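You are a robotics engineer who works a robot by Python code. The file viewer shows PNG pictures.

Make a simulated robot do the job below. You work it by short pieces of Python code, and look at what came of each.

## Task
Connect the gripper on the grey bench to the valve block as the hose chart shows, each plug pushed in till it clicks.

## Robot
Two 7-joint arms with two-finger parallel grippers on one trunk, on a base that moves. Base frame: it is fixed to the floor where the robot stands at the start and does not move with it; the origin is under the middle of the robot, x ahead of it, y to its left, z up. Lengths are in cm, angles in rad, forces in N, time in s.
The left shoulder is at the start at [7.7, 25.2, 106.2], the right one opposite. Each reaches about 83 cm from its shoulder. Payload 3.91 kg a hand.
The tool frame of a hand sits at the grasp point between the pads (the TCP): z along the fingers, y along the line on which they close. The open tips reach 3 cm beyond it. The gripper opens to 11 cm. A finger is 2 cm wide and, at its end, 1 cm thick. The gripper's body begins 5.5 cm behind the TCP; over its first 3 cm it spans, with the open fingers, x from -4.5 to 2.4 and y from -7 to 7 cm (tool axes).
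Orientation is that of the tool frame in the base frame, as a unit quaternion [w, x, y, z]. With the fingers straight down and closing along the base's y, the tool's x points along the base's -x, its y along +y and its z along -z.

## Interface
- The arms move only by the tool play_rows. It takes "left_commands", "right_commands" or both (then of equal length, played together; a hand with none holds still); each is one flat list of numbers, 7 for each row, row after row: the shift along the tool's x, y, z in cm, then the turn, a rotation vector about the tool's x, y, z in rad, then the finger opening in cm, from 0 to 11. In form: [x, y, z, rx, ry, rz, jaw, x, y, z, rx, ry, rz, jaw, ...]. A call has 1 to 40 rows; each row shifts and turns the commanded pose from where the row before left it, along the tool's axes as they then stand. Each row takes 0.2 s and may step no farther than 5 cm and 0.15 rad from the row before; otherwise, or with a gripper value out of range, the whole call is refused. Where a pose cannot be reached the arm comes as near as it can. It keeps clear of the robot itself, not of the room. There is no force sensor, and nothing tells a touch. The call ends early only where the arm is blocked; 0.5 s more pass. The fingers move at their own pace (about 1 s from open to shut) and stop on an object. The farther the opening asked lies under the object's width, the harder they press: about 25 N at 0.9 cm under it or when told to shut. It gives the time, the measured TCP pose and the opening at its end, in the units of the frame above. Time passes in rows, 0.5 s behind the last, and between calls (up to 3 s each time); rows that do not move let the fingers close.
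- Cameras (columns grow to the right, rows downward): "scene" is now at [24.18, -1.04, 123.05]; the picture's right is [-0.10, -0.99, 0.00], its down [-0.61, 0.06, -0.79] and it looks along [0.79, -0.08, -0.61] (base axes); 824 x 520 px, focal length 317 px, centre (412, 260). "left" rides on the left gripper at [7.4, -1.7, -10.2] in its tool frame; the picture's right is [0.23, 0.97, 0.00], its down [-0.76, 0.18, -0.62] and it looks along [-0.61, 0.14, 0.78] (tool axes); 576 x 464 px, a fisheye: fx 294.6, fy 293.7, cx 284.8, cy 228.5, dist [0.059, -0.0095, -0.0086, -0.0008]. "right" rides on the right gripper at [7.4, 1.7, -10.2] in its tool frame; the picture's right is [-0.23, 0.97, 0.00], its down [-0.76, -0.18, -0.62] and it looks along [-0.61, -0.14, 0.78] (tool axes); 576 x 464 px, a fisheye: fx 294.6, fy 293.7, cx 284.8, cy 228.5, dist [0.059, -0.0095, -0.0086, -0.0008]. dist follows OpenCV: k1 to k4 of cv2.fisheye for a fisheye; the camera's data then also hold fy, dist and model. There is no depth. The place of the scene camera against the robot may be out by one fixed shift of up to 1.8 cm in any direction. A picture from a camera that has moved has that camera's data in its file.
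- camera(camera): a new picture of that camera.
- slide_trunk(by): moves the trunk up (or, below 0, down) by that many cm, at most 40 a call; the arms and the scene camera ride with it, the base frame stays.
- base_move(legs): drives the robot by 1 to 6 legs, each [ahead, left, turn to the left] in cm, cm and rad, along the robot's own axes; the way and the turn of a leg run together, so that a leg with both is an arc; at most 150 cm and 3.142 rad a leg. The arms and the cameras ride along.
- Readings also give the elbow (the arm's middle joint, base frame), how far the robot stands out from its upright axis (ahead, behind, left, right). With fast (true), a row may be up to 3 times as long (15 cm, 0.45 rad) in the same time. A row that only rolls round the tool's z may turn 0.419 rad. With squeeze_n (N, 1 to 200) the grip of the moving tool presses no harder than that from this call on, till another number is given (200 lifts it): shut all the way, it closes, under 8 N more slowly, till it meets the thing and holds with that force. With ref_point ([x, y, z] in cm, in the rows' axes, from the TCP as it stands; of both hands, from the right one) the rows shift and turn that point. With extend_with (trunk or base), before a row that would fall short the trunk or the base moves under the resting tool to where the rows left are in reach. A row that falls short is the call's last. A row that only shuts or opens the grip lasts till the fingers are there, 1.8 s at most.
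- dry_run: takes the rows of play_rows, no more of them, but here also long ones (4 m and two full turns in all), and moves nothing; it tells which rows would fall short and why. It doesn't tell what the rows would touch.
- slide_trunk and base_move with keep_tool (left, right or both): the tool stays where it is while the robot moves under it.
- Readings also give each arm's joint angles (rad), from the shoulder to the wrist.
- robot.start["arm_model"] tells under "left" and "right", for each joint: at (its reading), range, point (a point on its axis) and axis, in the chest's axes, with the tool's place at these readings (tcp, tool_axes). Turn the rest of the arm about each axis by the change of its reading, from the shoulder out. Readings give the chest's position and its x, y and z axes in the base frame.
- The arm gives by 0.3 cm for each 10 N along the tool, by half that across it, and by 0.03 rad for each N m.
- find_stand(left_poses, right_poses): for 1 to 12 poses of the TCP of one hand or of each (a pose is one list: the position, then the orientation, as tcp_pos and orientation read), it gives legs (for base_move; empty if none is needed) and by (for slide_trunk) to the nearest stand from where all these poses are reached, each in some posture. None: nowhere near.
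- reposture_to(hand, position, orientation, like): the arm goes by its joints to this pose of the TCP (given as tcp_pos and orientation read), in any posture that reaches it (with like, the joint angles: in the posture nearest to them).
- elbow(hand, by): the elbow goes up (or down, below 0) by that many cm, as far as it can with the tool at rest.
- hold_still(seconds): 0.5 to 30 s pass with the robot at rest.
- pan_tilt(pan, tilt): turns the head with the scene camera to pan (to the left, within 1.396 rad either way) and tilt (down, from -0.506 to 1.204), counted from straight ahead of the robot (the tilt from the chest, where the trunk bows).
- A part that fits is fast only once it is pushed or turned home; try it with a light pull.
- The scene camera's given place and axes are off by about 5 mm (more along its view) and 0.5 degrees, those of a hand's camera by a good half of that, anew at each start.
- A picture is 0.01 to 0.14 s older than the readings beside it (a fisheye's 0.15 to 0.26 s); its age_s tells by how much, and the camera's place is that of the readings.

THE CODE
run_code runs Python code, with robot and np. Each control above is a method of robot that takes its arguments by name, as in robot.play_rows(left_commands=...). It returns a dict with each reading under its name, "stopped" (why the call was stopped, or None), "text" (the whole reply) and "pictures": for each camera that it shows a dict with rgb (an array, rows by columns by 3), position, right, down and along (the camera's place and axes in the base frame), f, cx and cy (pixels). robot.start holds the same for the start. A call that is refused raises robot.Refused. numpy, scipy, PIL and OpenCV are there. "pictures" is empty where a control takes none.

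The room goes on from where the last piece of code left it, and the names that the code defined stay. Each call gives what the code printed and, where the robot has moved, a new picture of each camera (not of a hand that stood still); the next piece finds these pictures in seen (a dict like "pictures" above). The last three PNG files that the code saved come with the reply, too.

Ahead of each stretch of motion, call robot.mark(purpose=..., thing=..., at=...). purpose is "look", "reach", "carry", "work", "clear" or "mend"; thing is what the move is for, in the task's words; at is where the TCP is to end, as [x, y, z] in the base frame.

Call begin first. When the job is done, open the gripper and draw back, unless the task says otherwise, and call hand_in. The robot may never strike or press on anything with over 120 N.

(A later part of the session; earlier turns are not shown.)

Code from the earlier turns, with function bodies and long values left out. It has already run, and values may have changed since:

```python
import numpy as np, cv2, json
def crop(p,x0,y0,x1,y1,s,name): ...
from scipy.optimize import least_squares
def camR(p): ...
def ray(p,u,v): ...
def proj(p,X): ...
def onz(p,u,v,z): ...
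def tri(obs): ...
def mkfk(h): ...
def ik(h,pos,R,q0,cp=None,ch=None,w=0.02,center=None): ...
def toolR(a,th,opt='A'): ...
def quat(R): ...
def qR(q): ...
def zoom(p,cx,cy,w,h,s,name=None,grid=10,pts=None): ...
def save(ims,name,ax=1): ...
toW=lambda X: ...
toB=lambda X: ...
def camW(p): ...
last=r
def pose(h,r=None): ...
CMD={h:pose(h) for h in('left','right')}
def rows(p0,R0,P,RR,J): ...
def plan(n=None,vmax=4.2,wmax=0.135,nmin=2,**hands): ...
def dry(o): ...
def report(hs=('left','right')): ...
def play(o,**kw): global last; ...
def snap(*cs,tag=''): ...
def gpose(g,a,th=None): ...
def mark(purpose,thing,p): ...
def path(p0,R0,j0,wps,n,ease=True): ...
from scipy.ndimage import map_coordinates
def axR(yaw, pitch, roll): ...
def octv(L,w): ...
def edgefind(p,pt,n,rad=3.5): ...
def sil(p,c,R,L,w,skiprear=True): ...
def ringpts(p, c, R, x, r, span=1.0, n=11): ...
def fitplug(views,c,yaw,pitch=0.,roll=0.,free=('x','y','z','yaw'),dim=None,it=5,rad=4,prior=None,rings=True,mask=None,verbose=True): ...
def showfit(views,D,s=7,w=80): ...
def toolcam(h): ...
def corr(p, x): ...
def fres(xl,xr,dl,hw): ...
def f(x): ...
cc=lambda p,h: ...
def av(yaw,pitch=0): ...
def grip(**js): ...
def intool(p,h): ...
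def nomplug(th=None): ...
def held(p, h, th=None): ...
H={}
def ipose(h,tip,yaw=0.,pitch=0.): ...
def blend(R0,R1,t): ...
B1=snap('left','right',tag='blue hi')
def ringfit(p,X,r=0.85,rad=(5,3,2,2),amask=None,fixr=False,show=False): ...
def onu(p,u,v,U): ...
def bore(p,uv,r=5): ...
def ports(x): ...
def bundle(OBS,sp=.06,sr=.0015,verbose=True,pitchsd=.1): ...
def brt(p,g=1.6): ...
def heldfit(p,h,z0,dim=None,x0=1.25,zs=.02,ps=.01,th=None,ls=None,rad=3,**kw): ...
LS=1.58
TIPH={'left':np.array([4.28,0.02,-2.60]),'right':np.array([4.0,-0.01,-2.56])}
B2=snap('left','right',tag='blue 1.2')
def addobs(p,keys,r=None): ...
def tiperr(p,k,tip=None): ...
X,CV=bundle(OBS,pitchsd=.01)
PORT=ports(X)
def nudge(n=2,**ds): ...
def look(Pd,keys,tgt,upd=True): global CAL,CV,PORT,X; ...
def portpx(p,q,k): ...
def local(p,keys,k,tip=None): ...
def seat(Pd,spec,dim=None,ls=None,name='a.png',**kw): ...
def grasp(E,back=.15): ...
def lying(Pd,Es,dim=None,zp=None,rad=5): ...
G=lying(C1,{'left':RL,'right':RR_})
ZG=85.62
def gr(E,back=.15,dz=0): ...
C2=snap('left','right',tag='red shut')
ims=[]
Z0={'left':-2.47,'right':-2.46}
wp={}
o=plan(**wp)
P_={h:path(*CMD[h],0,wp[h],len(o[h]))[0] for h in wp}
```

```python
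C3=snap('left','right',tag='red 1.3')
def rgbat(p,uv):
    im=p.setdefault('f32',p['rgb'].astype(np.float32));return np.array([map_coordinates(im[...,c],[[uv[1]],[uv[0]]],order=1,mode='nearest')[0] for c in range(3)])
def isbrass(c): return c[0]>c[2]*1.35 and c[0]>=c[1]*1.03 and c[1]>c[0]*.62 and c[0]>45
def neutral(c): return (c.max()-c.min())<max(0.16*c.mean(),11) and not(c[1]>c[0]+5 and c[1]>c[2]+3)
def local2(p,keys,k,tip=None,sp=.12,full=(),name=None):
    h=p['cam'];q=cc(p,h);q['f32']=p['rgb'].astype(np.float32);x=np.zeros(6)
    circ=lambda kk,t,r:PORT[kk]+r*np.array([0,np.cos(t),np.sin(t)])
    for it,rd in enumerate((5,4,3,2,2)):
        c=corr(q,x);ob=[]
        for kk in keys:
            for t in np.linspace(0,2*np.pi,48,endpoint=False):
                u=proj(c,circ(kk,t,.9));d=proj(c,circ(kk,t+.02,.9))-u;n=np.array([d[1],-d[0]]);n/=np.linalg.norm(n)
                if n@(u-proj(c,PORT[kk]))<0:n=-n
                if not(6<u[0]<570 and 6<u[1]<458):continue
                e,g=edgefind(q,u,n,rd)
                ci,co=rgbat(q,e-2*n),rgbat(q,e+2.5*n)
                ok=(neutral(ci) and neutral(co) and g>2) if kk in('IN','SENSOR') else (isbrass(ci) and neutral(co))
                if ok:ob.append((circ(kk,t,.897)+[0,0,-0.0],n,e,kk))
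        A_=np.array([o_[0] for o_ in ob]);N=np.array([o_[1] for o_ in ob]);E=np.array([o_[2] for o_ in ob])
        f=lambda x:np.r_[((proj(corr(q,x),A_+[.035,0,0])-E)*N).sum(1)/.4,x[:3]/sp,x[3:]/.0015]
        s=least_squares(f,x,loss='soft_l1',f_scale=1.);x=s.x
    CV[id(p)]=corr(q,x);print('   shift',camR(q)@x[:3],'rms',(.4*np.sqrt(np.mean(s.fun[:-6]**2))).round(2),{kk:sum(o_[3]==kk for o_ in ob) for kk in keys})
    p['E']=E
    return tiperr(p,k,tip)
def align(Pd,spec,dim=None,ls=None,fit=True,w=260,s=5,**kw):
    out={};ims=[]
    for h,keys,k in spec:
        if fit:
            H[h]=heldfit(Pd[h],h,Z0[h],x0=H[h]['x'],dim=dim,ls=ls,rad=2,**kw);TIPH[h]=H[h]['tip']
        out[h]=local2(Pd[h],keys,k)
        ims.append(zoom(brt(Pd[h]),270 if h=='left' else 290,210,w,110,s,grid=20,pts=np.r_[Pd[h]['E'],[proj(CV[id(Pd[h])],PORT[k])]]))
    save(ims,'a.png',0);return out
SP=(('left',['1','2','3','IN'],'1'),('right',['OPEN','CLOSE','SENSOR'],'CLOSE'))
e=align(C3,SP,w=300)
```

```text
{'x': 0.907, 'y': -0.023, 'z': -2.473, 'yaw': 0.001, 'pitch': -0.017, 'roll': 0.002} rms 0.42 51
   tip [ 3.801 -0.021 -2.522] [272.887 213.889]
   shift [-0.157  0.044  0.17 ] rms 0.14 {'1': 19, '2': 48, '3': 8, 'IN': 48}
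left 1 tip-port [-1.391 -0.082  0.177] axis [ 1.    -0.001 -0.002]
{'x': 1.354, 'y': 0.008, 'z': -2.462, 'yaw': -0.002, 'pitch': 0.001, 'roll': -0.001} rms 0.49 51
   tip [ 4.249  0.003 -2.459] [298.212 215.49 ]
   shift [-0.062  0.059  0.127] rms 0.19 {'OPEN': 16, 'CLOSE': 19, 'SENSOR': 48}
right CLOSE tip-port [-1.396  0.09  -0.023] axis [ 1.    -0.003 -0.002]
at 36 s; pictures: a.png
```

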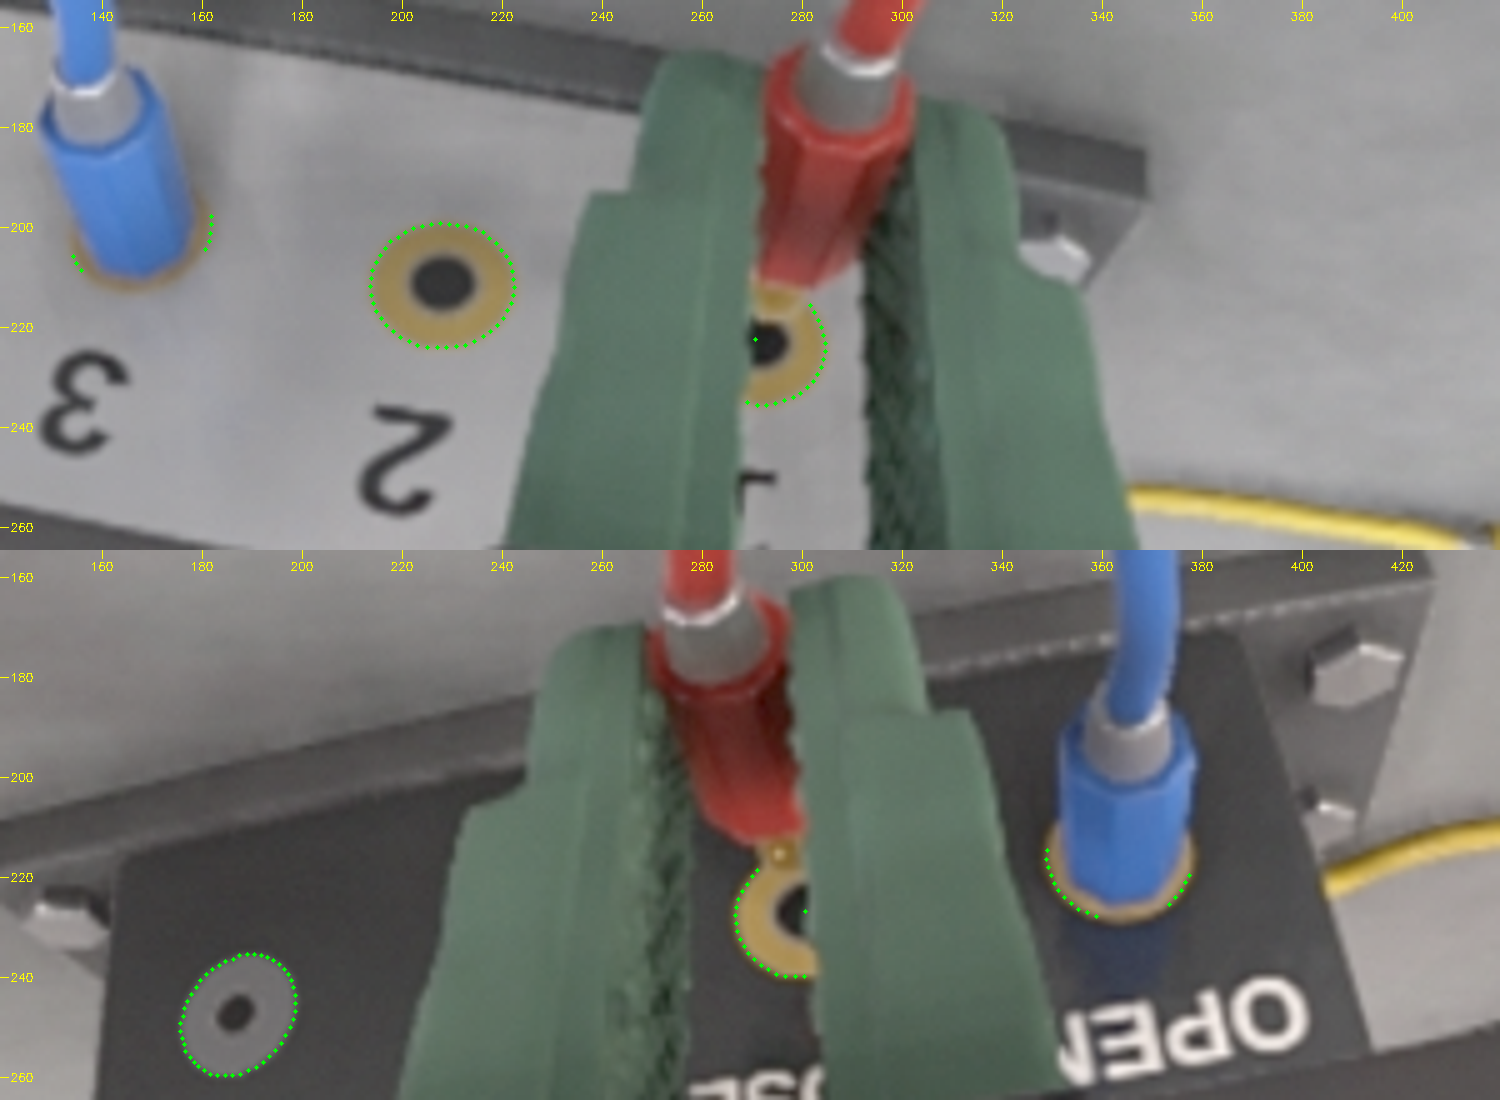

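```python
mark("work","red plugs into port 1 and CLOSE",ipose('left',PORT['1']+[LS,0,0])[0])
nudge(**{h:np.array([-.25,0,0])-e[h] for h in e})
C4=snap('left','right',tag='red .25')
e=align(C4,SP,w=160,s=7)
```

```text
t 36.9 n 2
left [70.462 22.18  91.55 ] err [-0.077  0.001 -0.27 ] rot [ 0.006  0.001 -0.003] w 1.29 [2.311, 0.531, -1.791, 1.246, 1.471, -1.183, 0.756]
right [ 70.065 -13.946  91.9  ] err [-0.024 -0.002 -0.11 ] rot [-0.003  0.003 -0.   ] w 1.31 [2.279, 0.363, -1.731, 1.199, -1.726, 1.244, -2.26]
{'x': 0.914, 'y': -0.028, 'z': -2.473, 'yaw': 0.0, 'pitch': -0.019, 'roll': 0.001} rms 0.43 51
   tip [ 3.809 -0.028 -2.528] [272.757 213.833]
   shift [-0.099  0.085 -0.012] rms 0.15 {'1': 16, '2': 48, '3': 12, 'IN': 48}
left 1 tip-port [-0.218  0.136 -0.267] axis [ 1.    -0.002 -0.001]
{'x': 1.367, 'y': 0.014, 'z': -2.461, 'yaw': -0.001, 'pitch': 0.006, 'roll': -0.001} rms 0.55 51
   tip [ 4.262  0.011 -2.444] [298.416 215.79 ]
   shift [-0.1   -0.018  0.025] rms 0.2 {'OPEN': 19, 'CLOSE': 15, 'SENSOR': 48}
right CLOSE tip-port [-0.119 -0.082 -0.   ] axis [ 1.    -0.003 -0.001]
at 37 s; pictures: scene, right, left, a.png
```

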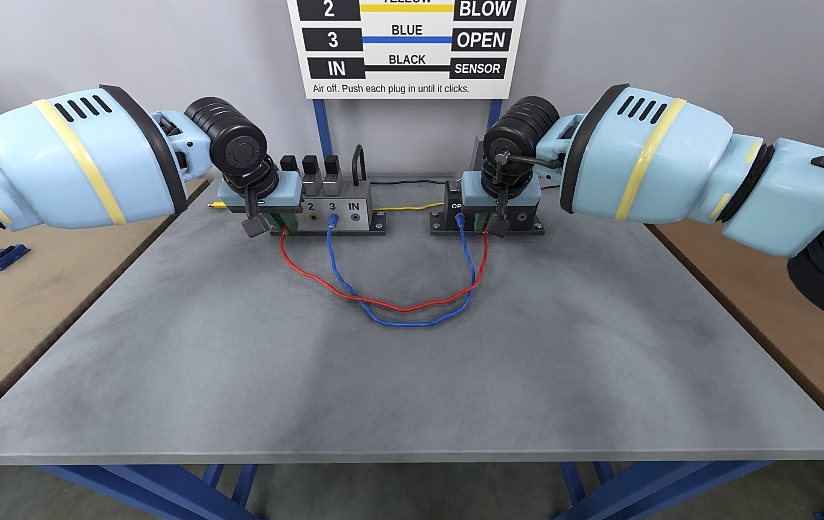

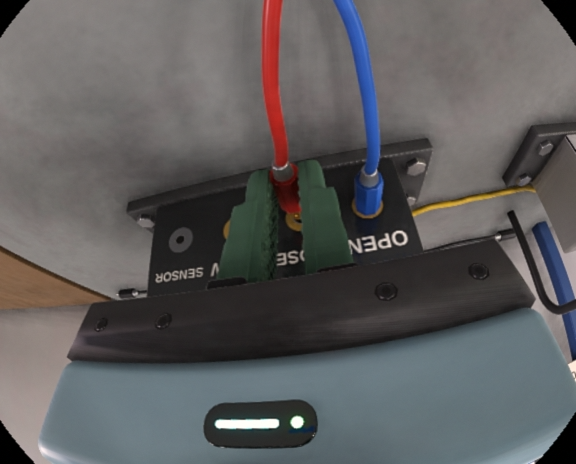

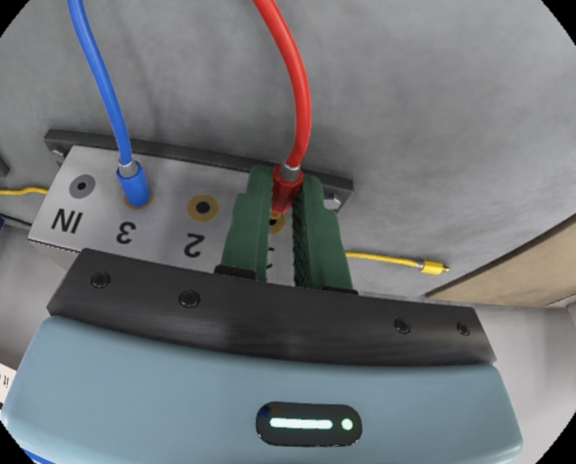

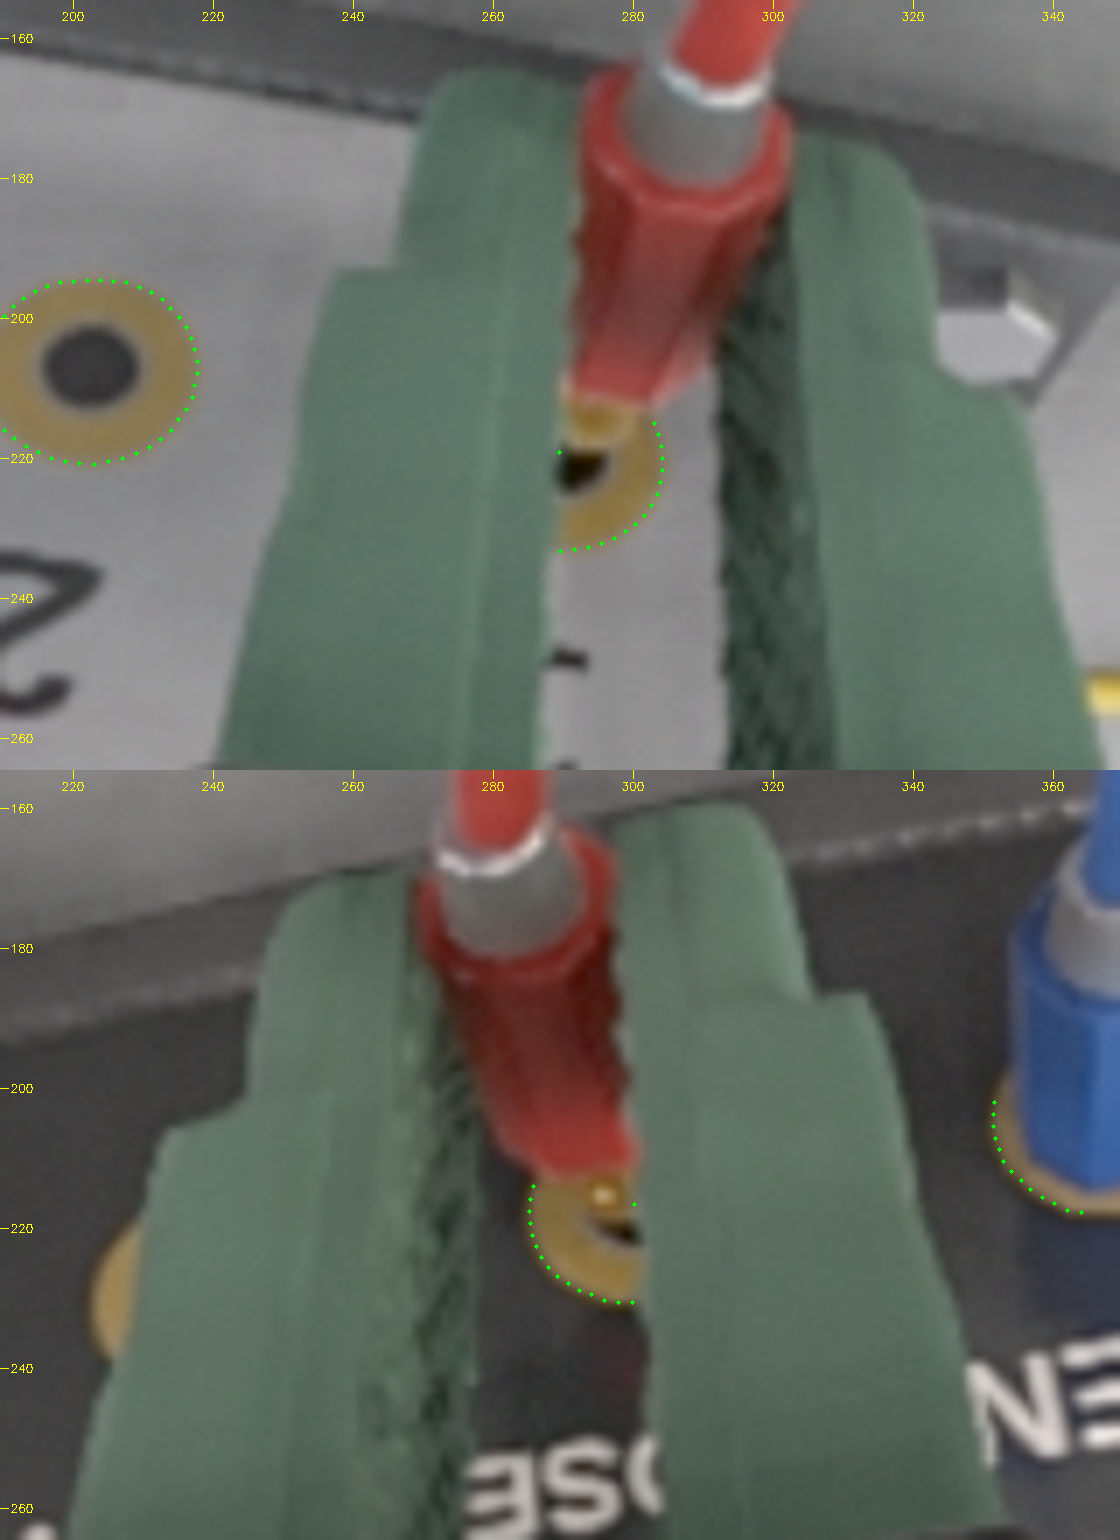

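```python
nudge(n=1,left=[0.03,-0.12,0.24],right=[0.0,0.07,0.0])
C5=snap('left','right',tag='red .2')
e=align(C5,SP,w=90,s=7)
```

```text
t 37.5 n 1
left [70.626 22.121 92.06 ] err [ 0.057  0.062 -0.   ] rot [ 0.006  0.001 -0.003] w 1.29 [2.314, 0.525, -1.787, 1.236, 1.475, -1.189, 0.752]
right [ 70.    -13.877  91.95 ] err [-0.088 -0.003 -0.06 ] rot [-0.005  0.    -0.003] w 1.31 [2.281, 0.36, -1.731, 1.196, -1.724, 1.244, -2.26]
{'x': 0.902, 'y': -0.029, 'z': -2.472, 'yaw': 0.0, 'pitch': -0.015, 'roll': 0.001} rms 0.42 47
   tip [ 3.796 -0.029 -2.516] [272.749 213.91 ]
   shift [-0.036  0.151 -0.254] rms 0.17 {'1': 17, '2': 48, '3': 16, 'IN': 48}
left 1 tip-port [-0.192  0.015 -0.186] axis [ 1.    -0.003 -0.002]
{'x': 1.362, 'y': 0.014, 'z': -2.461, 'yaw': -0.001, 'pitch': 0.004, 'roll': -0.001} rms 0.61 50
   tip [ 4.257  0.01  -2.451] [298.382 215.657]
   shift [-0.056  0.015 -0.045] rms 0.15 {'OPEN': 19, 'CLOSE': 15, 'SENSOR': 48}
right CLOSE tip-port [-0.089 -0.046 -0.04 ] axis [ 1.    -0.003 -0.001]
at 37 s; pictures: scene, left, a.png
```

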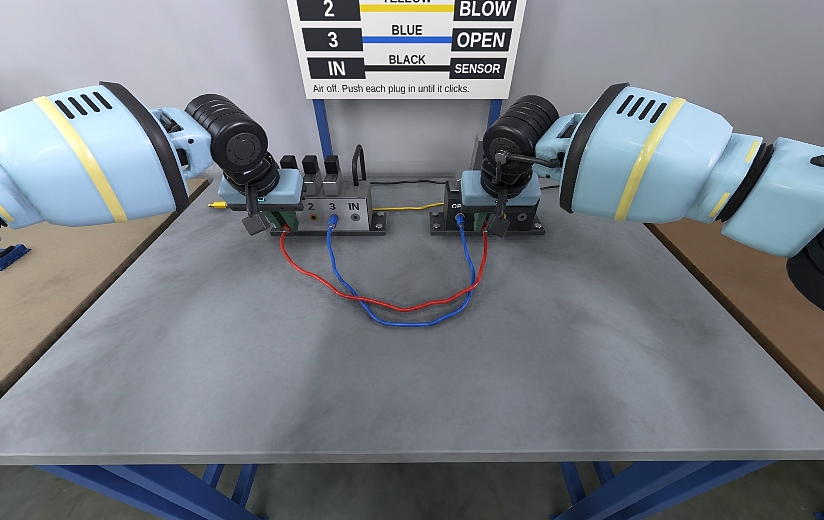

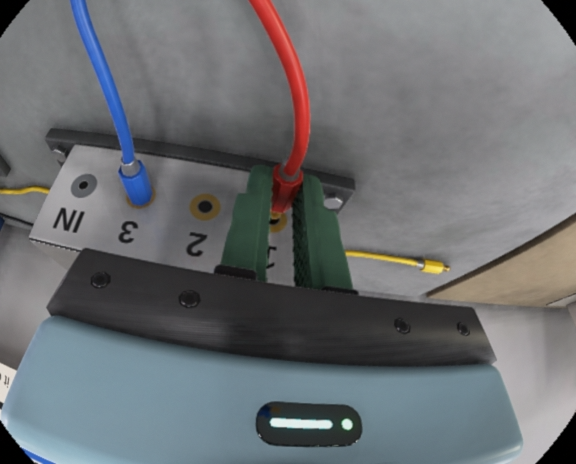

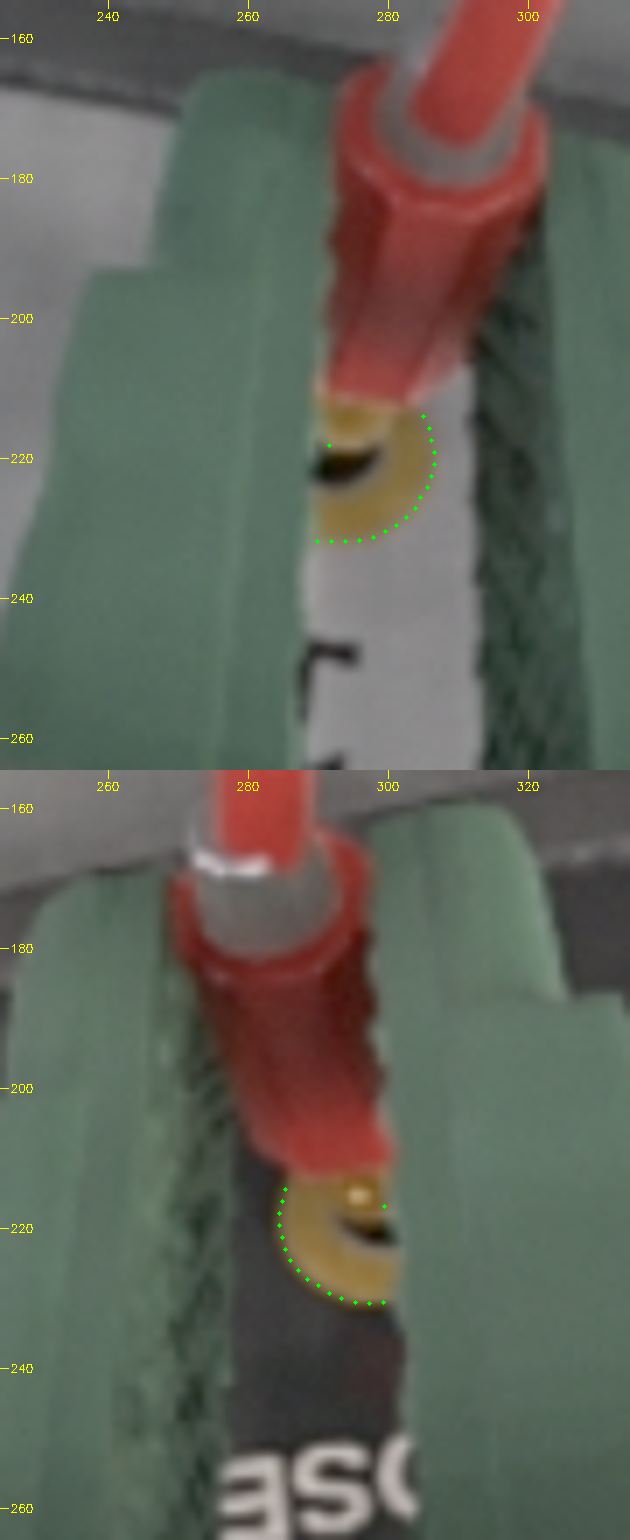

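```python
C6=snap('left','right',tag='red .2b')
print(C5['left']['position'],C6['left']['position'])
e=align(C6,SP,w=90,s=7)
```

```text
[59.702 20.298 98.42 ] [59.702 20.298 98.42 ]
{'x': 0.908, 'y': -0.03, 'z': -2.472, 'yaw': -0.0, 'pitch': -0.014, 'roll': 0.001} rms 0.44 47
   tip [ 3.803 -0.03  -2.511] [272.711 214.022]
   shift [-0.037  0.15  -0.25 ] rms 0.16 {'1': 17, '2': 48, '3': 13, 'IN': 48}
left 1 tip-port [-0.187  0.014 -0.178] axis [ 1.    -0.003 -0.002]
{'x': 1.367, 'y': 0.015, 'z': -2.461, 'yaw': -0.001, 'pitch': 0.005, 'roll': -0.001} rms 0.62 50
   tip [ 4.262  0.011 -2.448] [298.41  215.735]
   shift [-0.054  0.016 -0.045] rms 0.15 {'OPEN': 20, 'CLOSE': 15, 'SENSOR': 48}
right CLOSE tip-port [-0.082 -0.046 -0.037] axis [ 1.    -0.003 -0.001]
at 37 s; pictures: a.png
```

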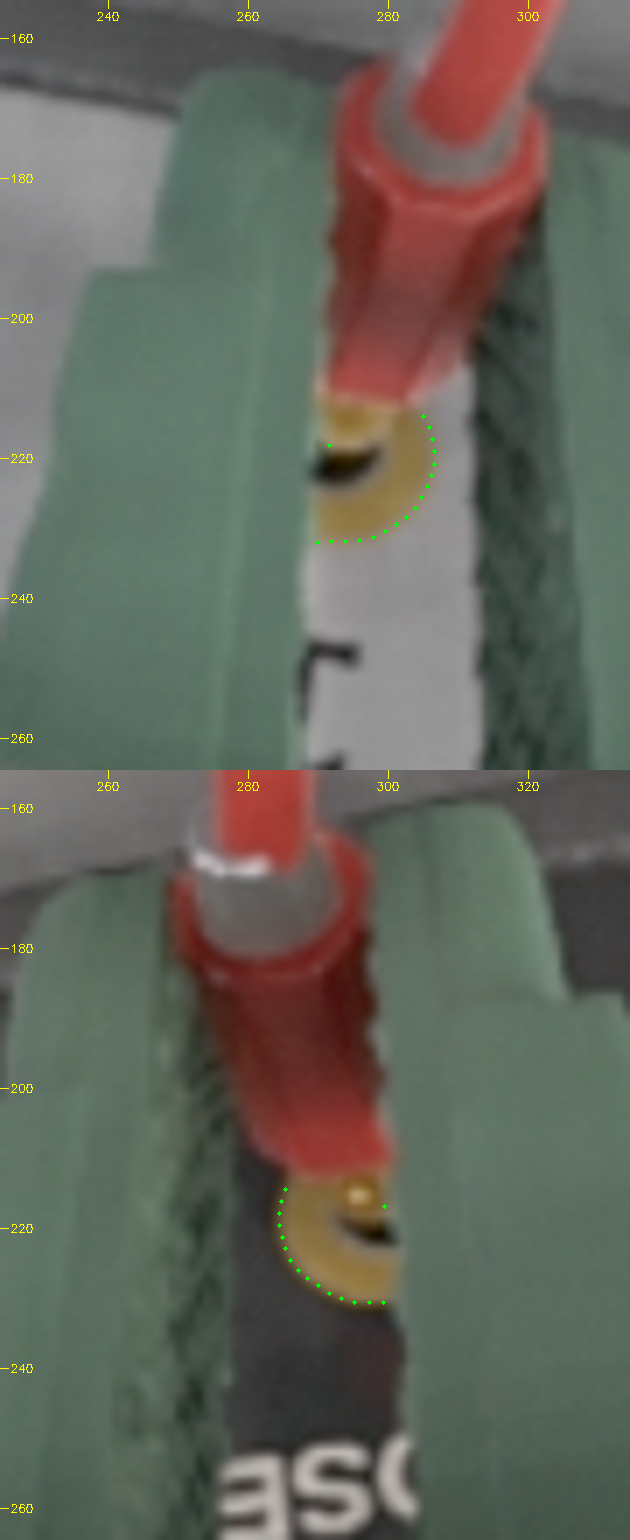

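```python
o=plan(n=4,left=[(CMD['left'][0]+[0.05,-0.01,0.12],CMD['left'][1],0,1),(CMD['left'][0]+[0.8,-0.01,0.10],CMD['left'][1],0,2)],
 right=[(CMD['right'][0]+[0.02,0.04,0.03],CMD['right'][1],0,1),(CMD['right'][0]+[0.7,0.04,0.03],CMD['right'][1],0,2)])
play(o)
C7=snap('left','right',tag='red +.6')
e=align(C7,SP,w=90,s=7,ps=.03)
```

```text
t 38.6 n 4
left [71.311 22.013 92.07 ] err [-0.058 -0.036 -0.09 ] rot [ 0.006  0.012 -0.   ] w 1.29 [2.306, 0.501, -1.778, 1.182, 1.489, -1.197, 0.717]
right [ 70.626 -13.793  91.94 ] err [-0.163  0.041 -0.1  ] rot [-0.003  0.007 -0.004] w 1.31 [2.276, 0.34, -1.728, 1.15, -1.716, 1.246, -2.286]
{'x': 0.995, 'y': -0.019, 'z': -2.471, 'yaw': 0.0, 'pitch': 0.002, 'roll': 0.0} rms 0.43 51
   tip [ 3.89  -0.019 -2.465] [272.546 215.44 ]
   shift [-0.266  0.096  0.011] rms 0.22 {'1': 15, '2': 48, '3': 12, 'IN': 48}
left 1 tip-port [ 0.434 -0.033  0.053] axis [ 1.    -0.003 -0.012]
{'x': 1.349, 'y': 0.012, 'z': -2.461, 'yaw': 0.0, 'pitch': -0.002, 'roll': -0.001} rms 0.48 51
   tip [ 4.244  0.012 -2.466] [298.347 215.315]
   shift [-0.127  0.108  0.023] rms 0.2 {'OPEN': 18, 'CLOSE': 15, 'SENSOR': 48}
right CLOSE tip-port [0.326 0.036 0.022] axis [ 1.    -0.005 -0.007]
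at 39 s; pictures: scene, right, left, a.png
```

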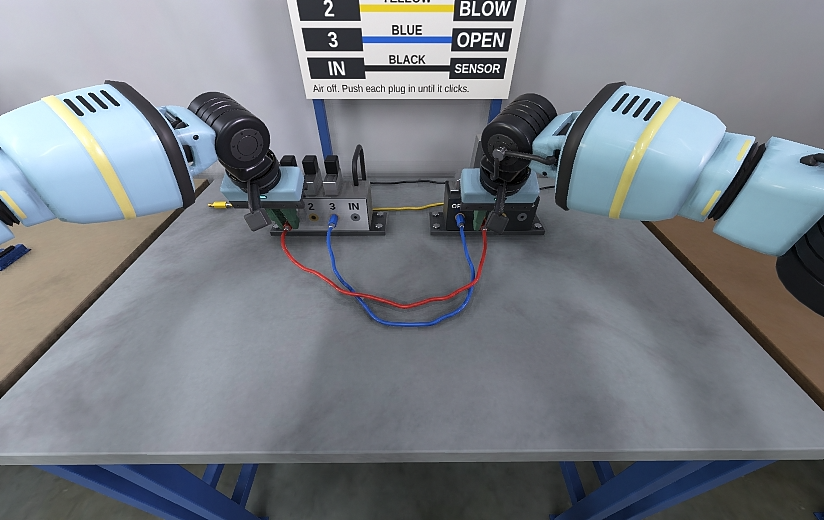

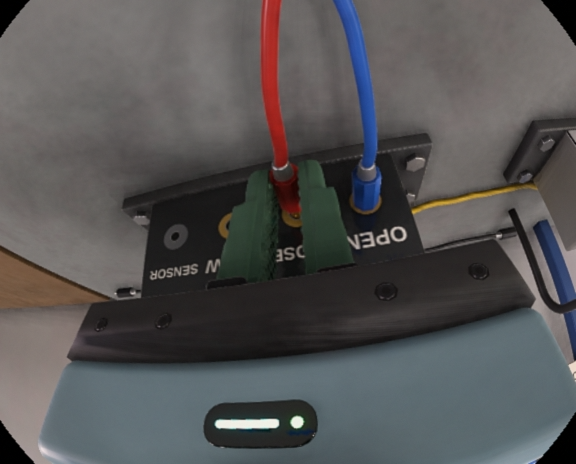

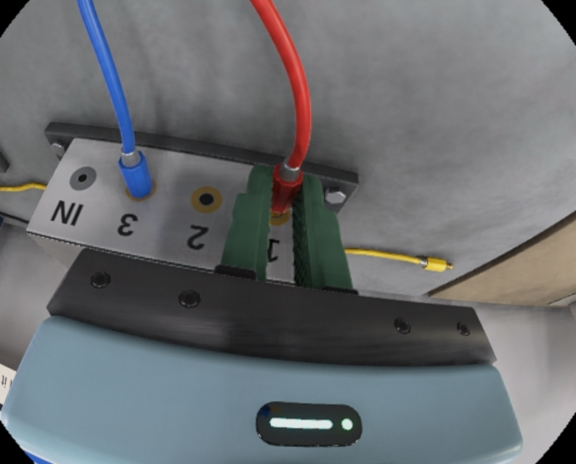

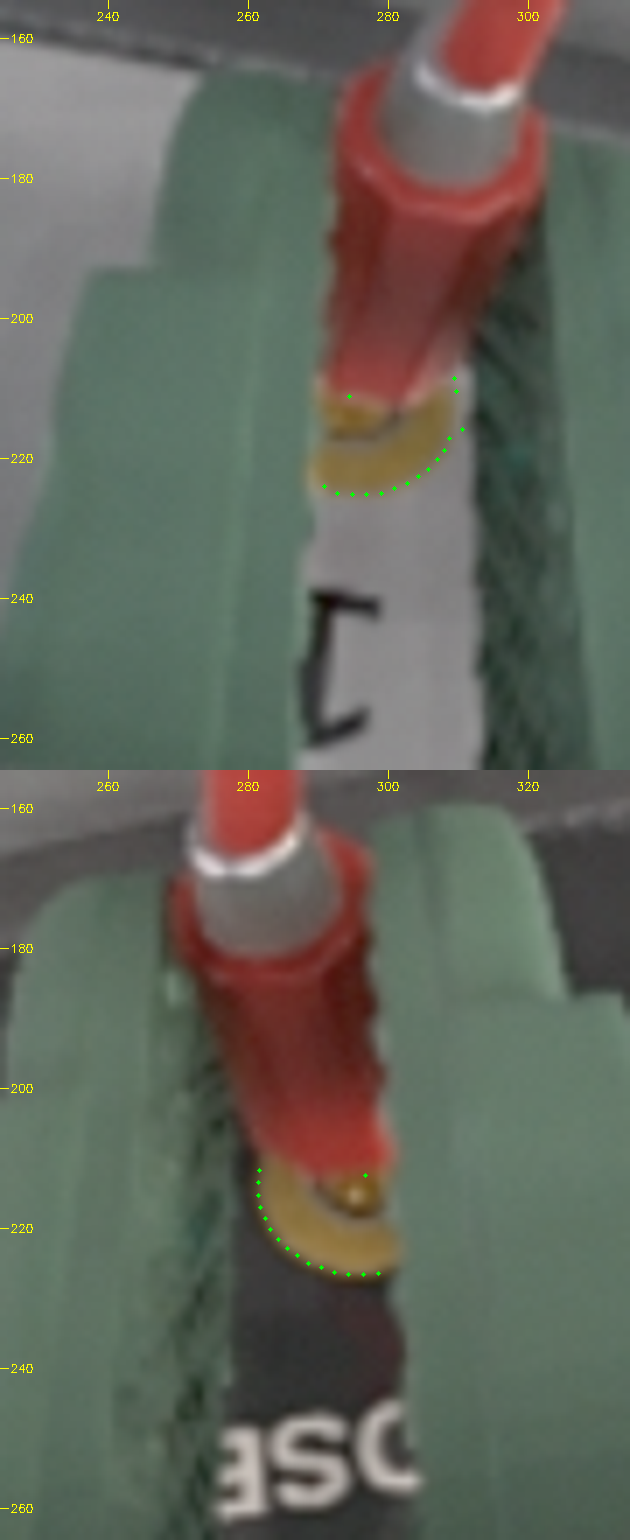

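```python
nudge(n=6,left=[1.78,0,0],right=[1.82,0,0])
C8=snap('left','right',tag='red in')
SPi=(('left',['2','IN'],'1'),('right',['OPEN','SENSOR'],'CLOSE'))
e=align(C8,SPi,w=90,s=7,fit=False)
def band(Pd,name='b.png'): save([zoom(brt(Pd[h]),284,196,56,70,11) for h in Pd],name)
band(C8,'a.png')
```

```text
t 40.1 n 6
left [72.334 22.044 92.19 ] err [-0.814 -0.005  0.03 ] rot [ 0.007  0.024 -0.002] w 1.29 [2.283, 0.449, -1.763, 1.068, 1.511, -1.211, 0.651]
right [ 71.879 -13.839  91.99 ] err [-0.73  -0.005 -0.05 ] rot [-0.009  0.02  -0.001] w 1.31 [2.26, 0.29, -1.717, 1.03, -1.689, 1.253, -2.365]
   shift [-0.107  0.001  0.11 ] rms 0.11 {'2': 48, 'IN': 48}
left 1 tip-port [ 1.567 -0.013  0.062] axis [ 1.     0.    -0.025]
   shift [-0.066 -0.042  0.017] rms 0.18 {'OPEN': 14, 'SENSOR': 48}
right CLOSE tip-port [1.54  0.023 0.014] axis [ 1.    -0.003 -0.019]
at 40 s; pictures: scene, right, left, a.png
```

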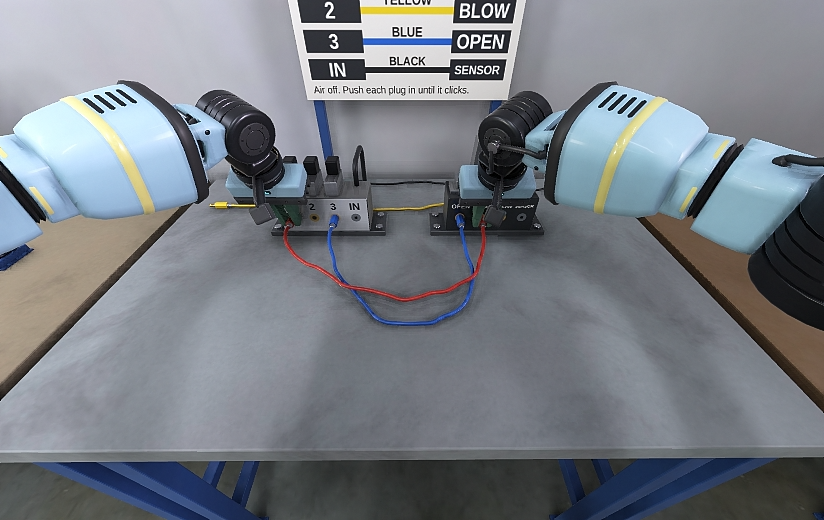

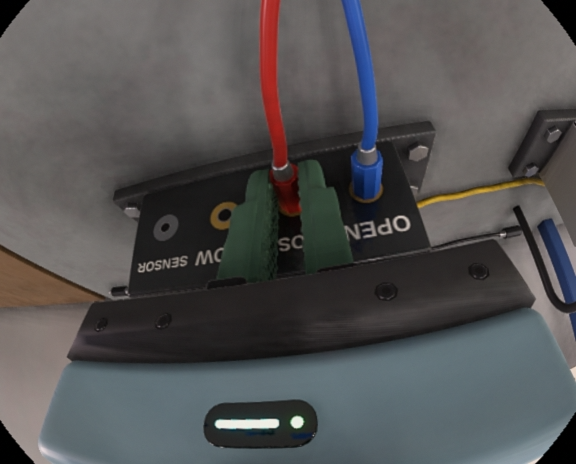

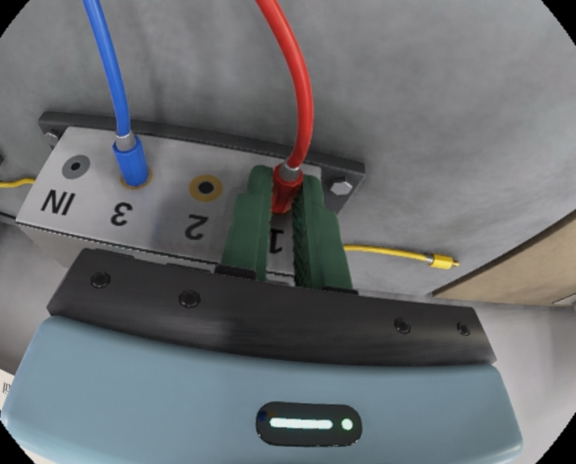

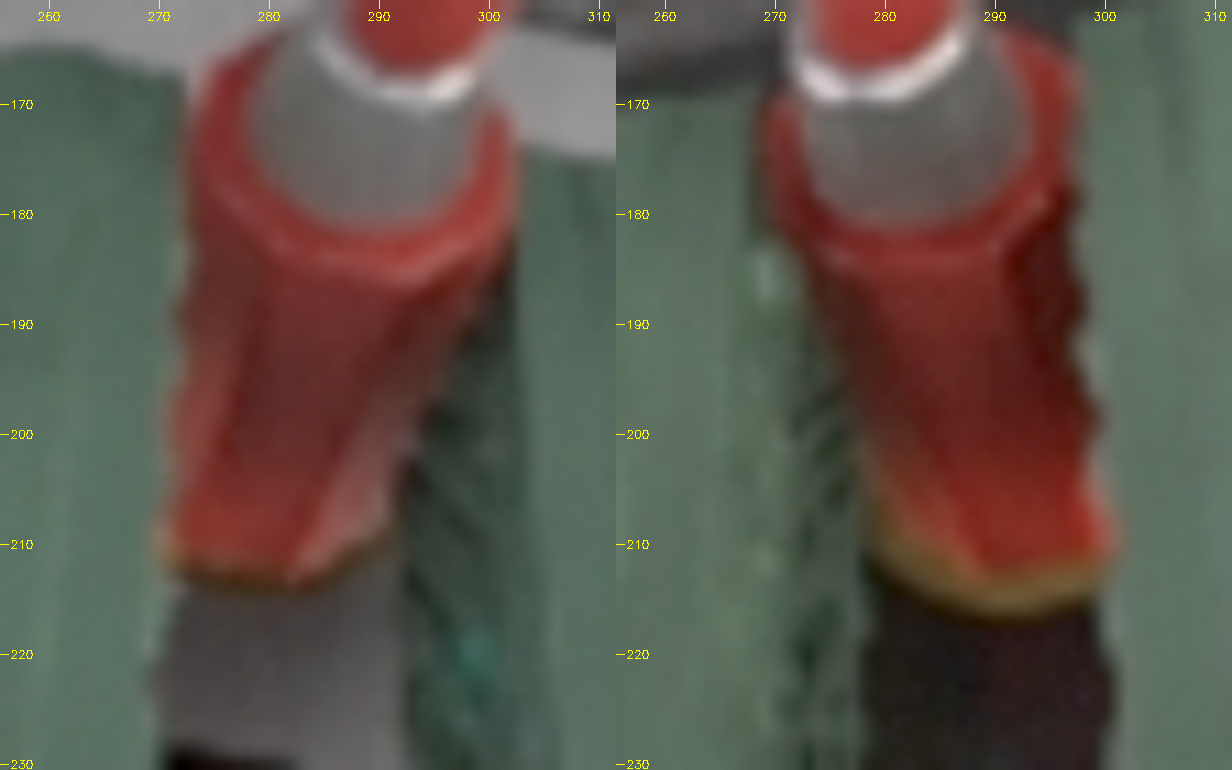

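```python
mark("work","light pull on the red plugs",CMD['left'][0]-[1.05,0,0])
nudge(n=3,left=[-1.08,0,0],right=[-1.05,0,0])
C9=snap('left','right',tag='red pull')
e=align(C9,SPi,w=90,s=7,fit=False)
band(C9,'a.png')
```

```text
t 41.0 n 3
left [72.303 22.048 91.92 ] err [ 0.234 -0.001 -0.24 ] rot [0.003 0.003 0.001] w 1.29 [2.306, 0.48, -1.792, 1.136, 1.503, -1.18, 0.695]
right [ 71.736 -14.041  91.87 ] err [ 0.177 -0.207 -0.17 ] rot [-0.003  0.    -0.002] w 1.31 [2.267, 0.321, -1.721, 1.098, -1.716, 1.237, -2.318]
   shift [-0.063  0.032  0.102] rms 0.11 {'2': 48, 'IN': 48}
left 1 tip-port [ 1.586 -0.013  0.064] axis [ 1.    -0.001 -0.005]
   shift [0.025 0.109 0.018] rms 0.15 {'OPEN': 10, 'SENSOR': 48}
right CLOSE tip-port [1.549 0.018 0.032] axis [ 1.    -0.003  0.   ]
at 41 s; pictures: scene, a.png
```

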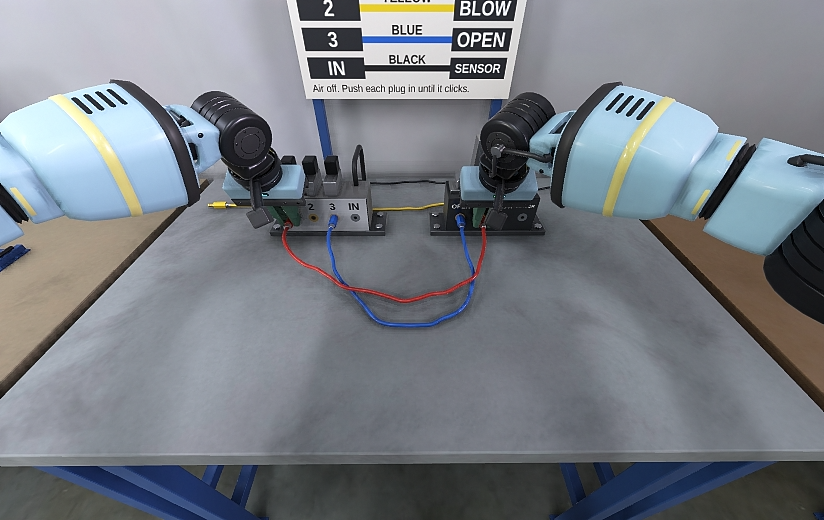

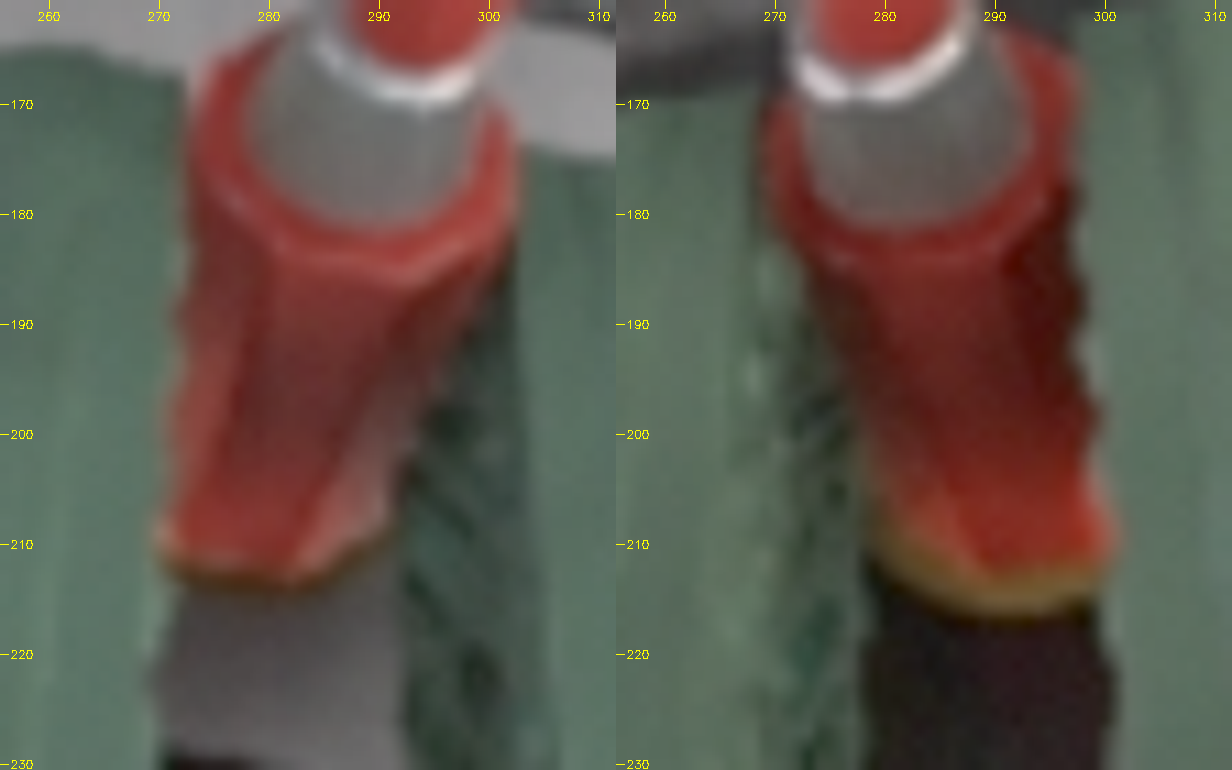

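```python
def C(p): 
    return CV.get(id(p)) or cc(p,p['cam'])
for P_,uv in((B1['left'],(434,233.5)),(B2['left'],(472.5,275)),(C3['left'],(428,267)),(C8['left'],(441,262))): print('yelL',onz(C(P_),*uv,85.7))
for P_,uv in((B1['right'],(138,258.5)),(C3['right'],(130,295)),(C8['right'],(118,291))): print('blkR',onz(C(P_),*uv,85.7))
save([zoom(brt(B1['right']),400,200,200,130,7,grid=20),zoom(brt(C4['right']),476,200,200,130,7,grid=20)],'a.png',0)
save([zoom(brt(B1['left']),130,200,200,150,7,grid=20),zoom(brt(B1['right']),210,240,200,90,7,grid=20)],'b.png',0)
```

```text
yelL [85.495 42.591 85.7  ]
yelL [85.479 42.634 85.7  ]
yelL [85.472 42.584 85.7  ]
yelL [85.714 42.631 85.7  ]
blkR [ 93.89  -43.106  85.7  ]
blkR [ 93.801 -43.418  85.7  ]
blkR [ 93.917 -43.57   85.7  ]
at 41 s; pictures: a.png, b.png
```

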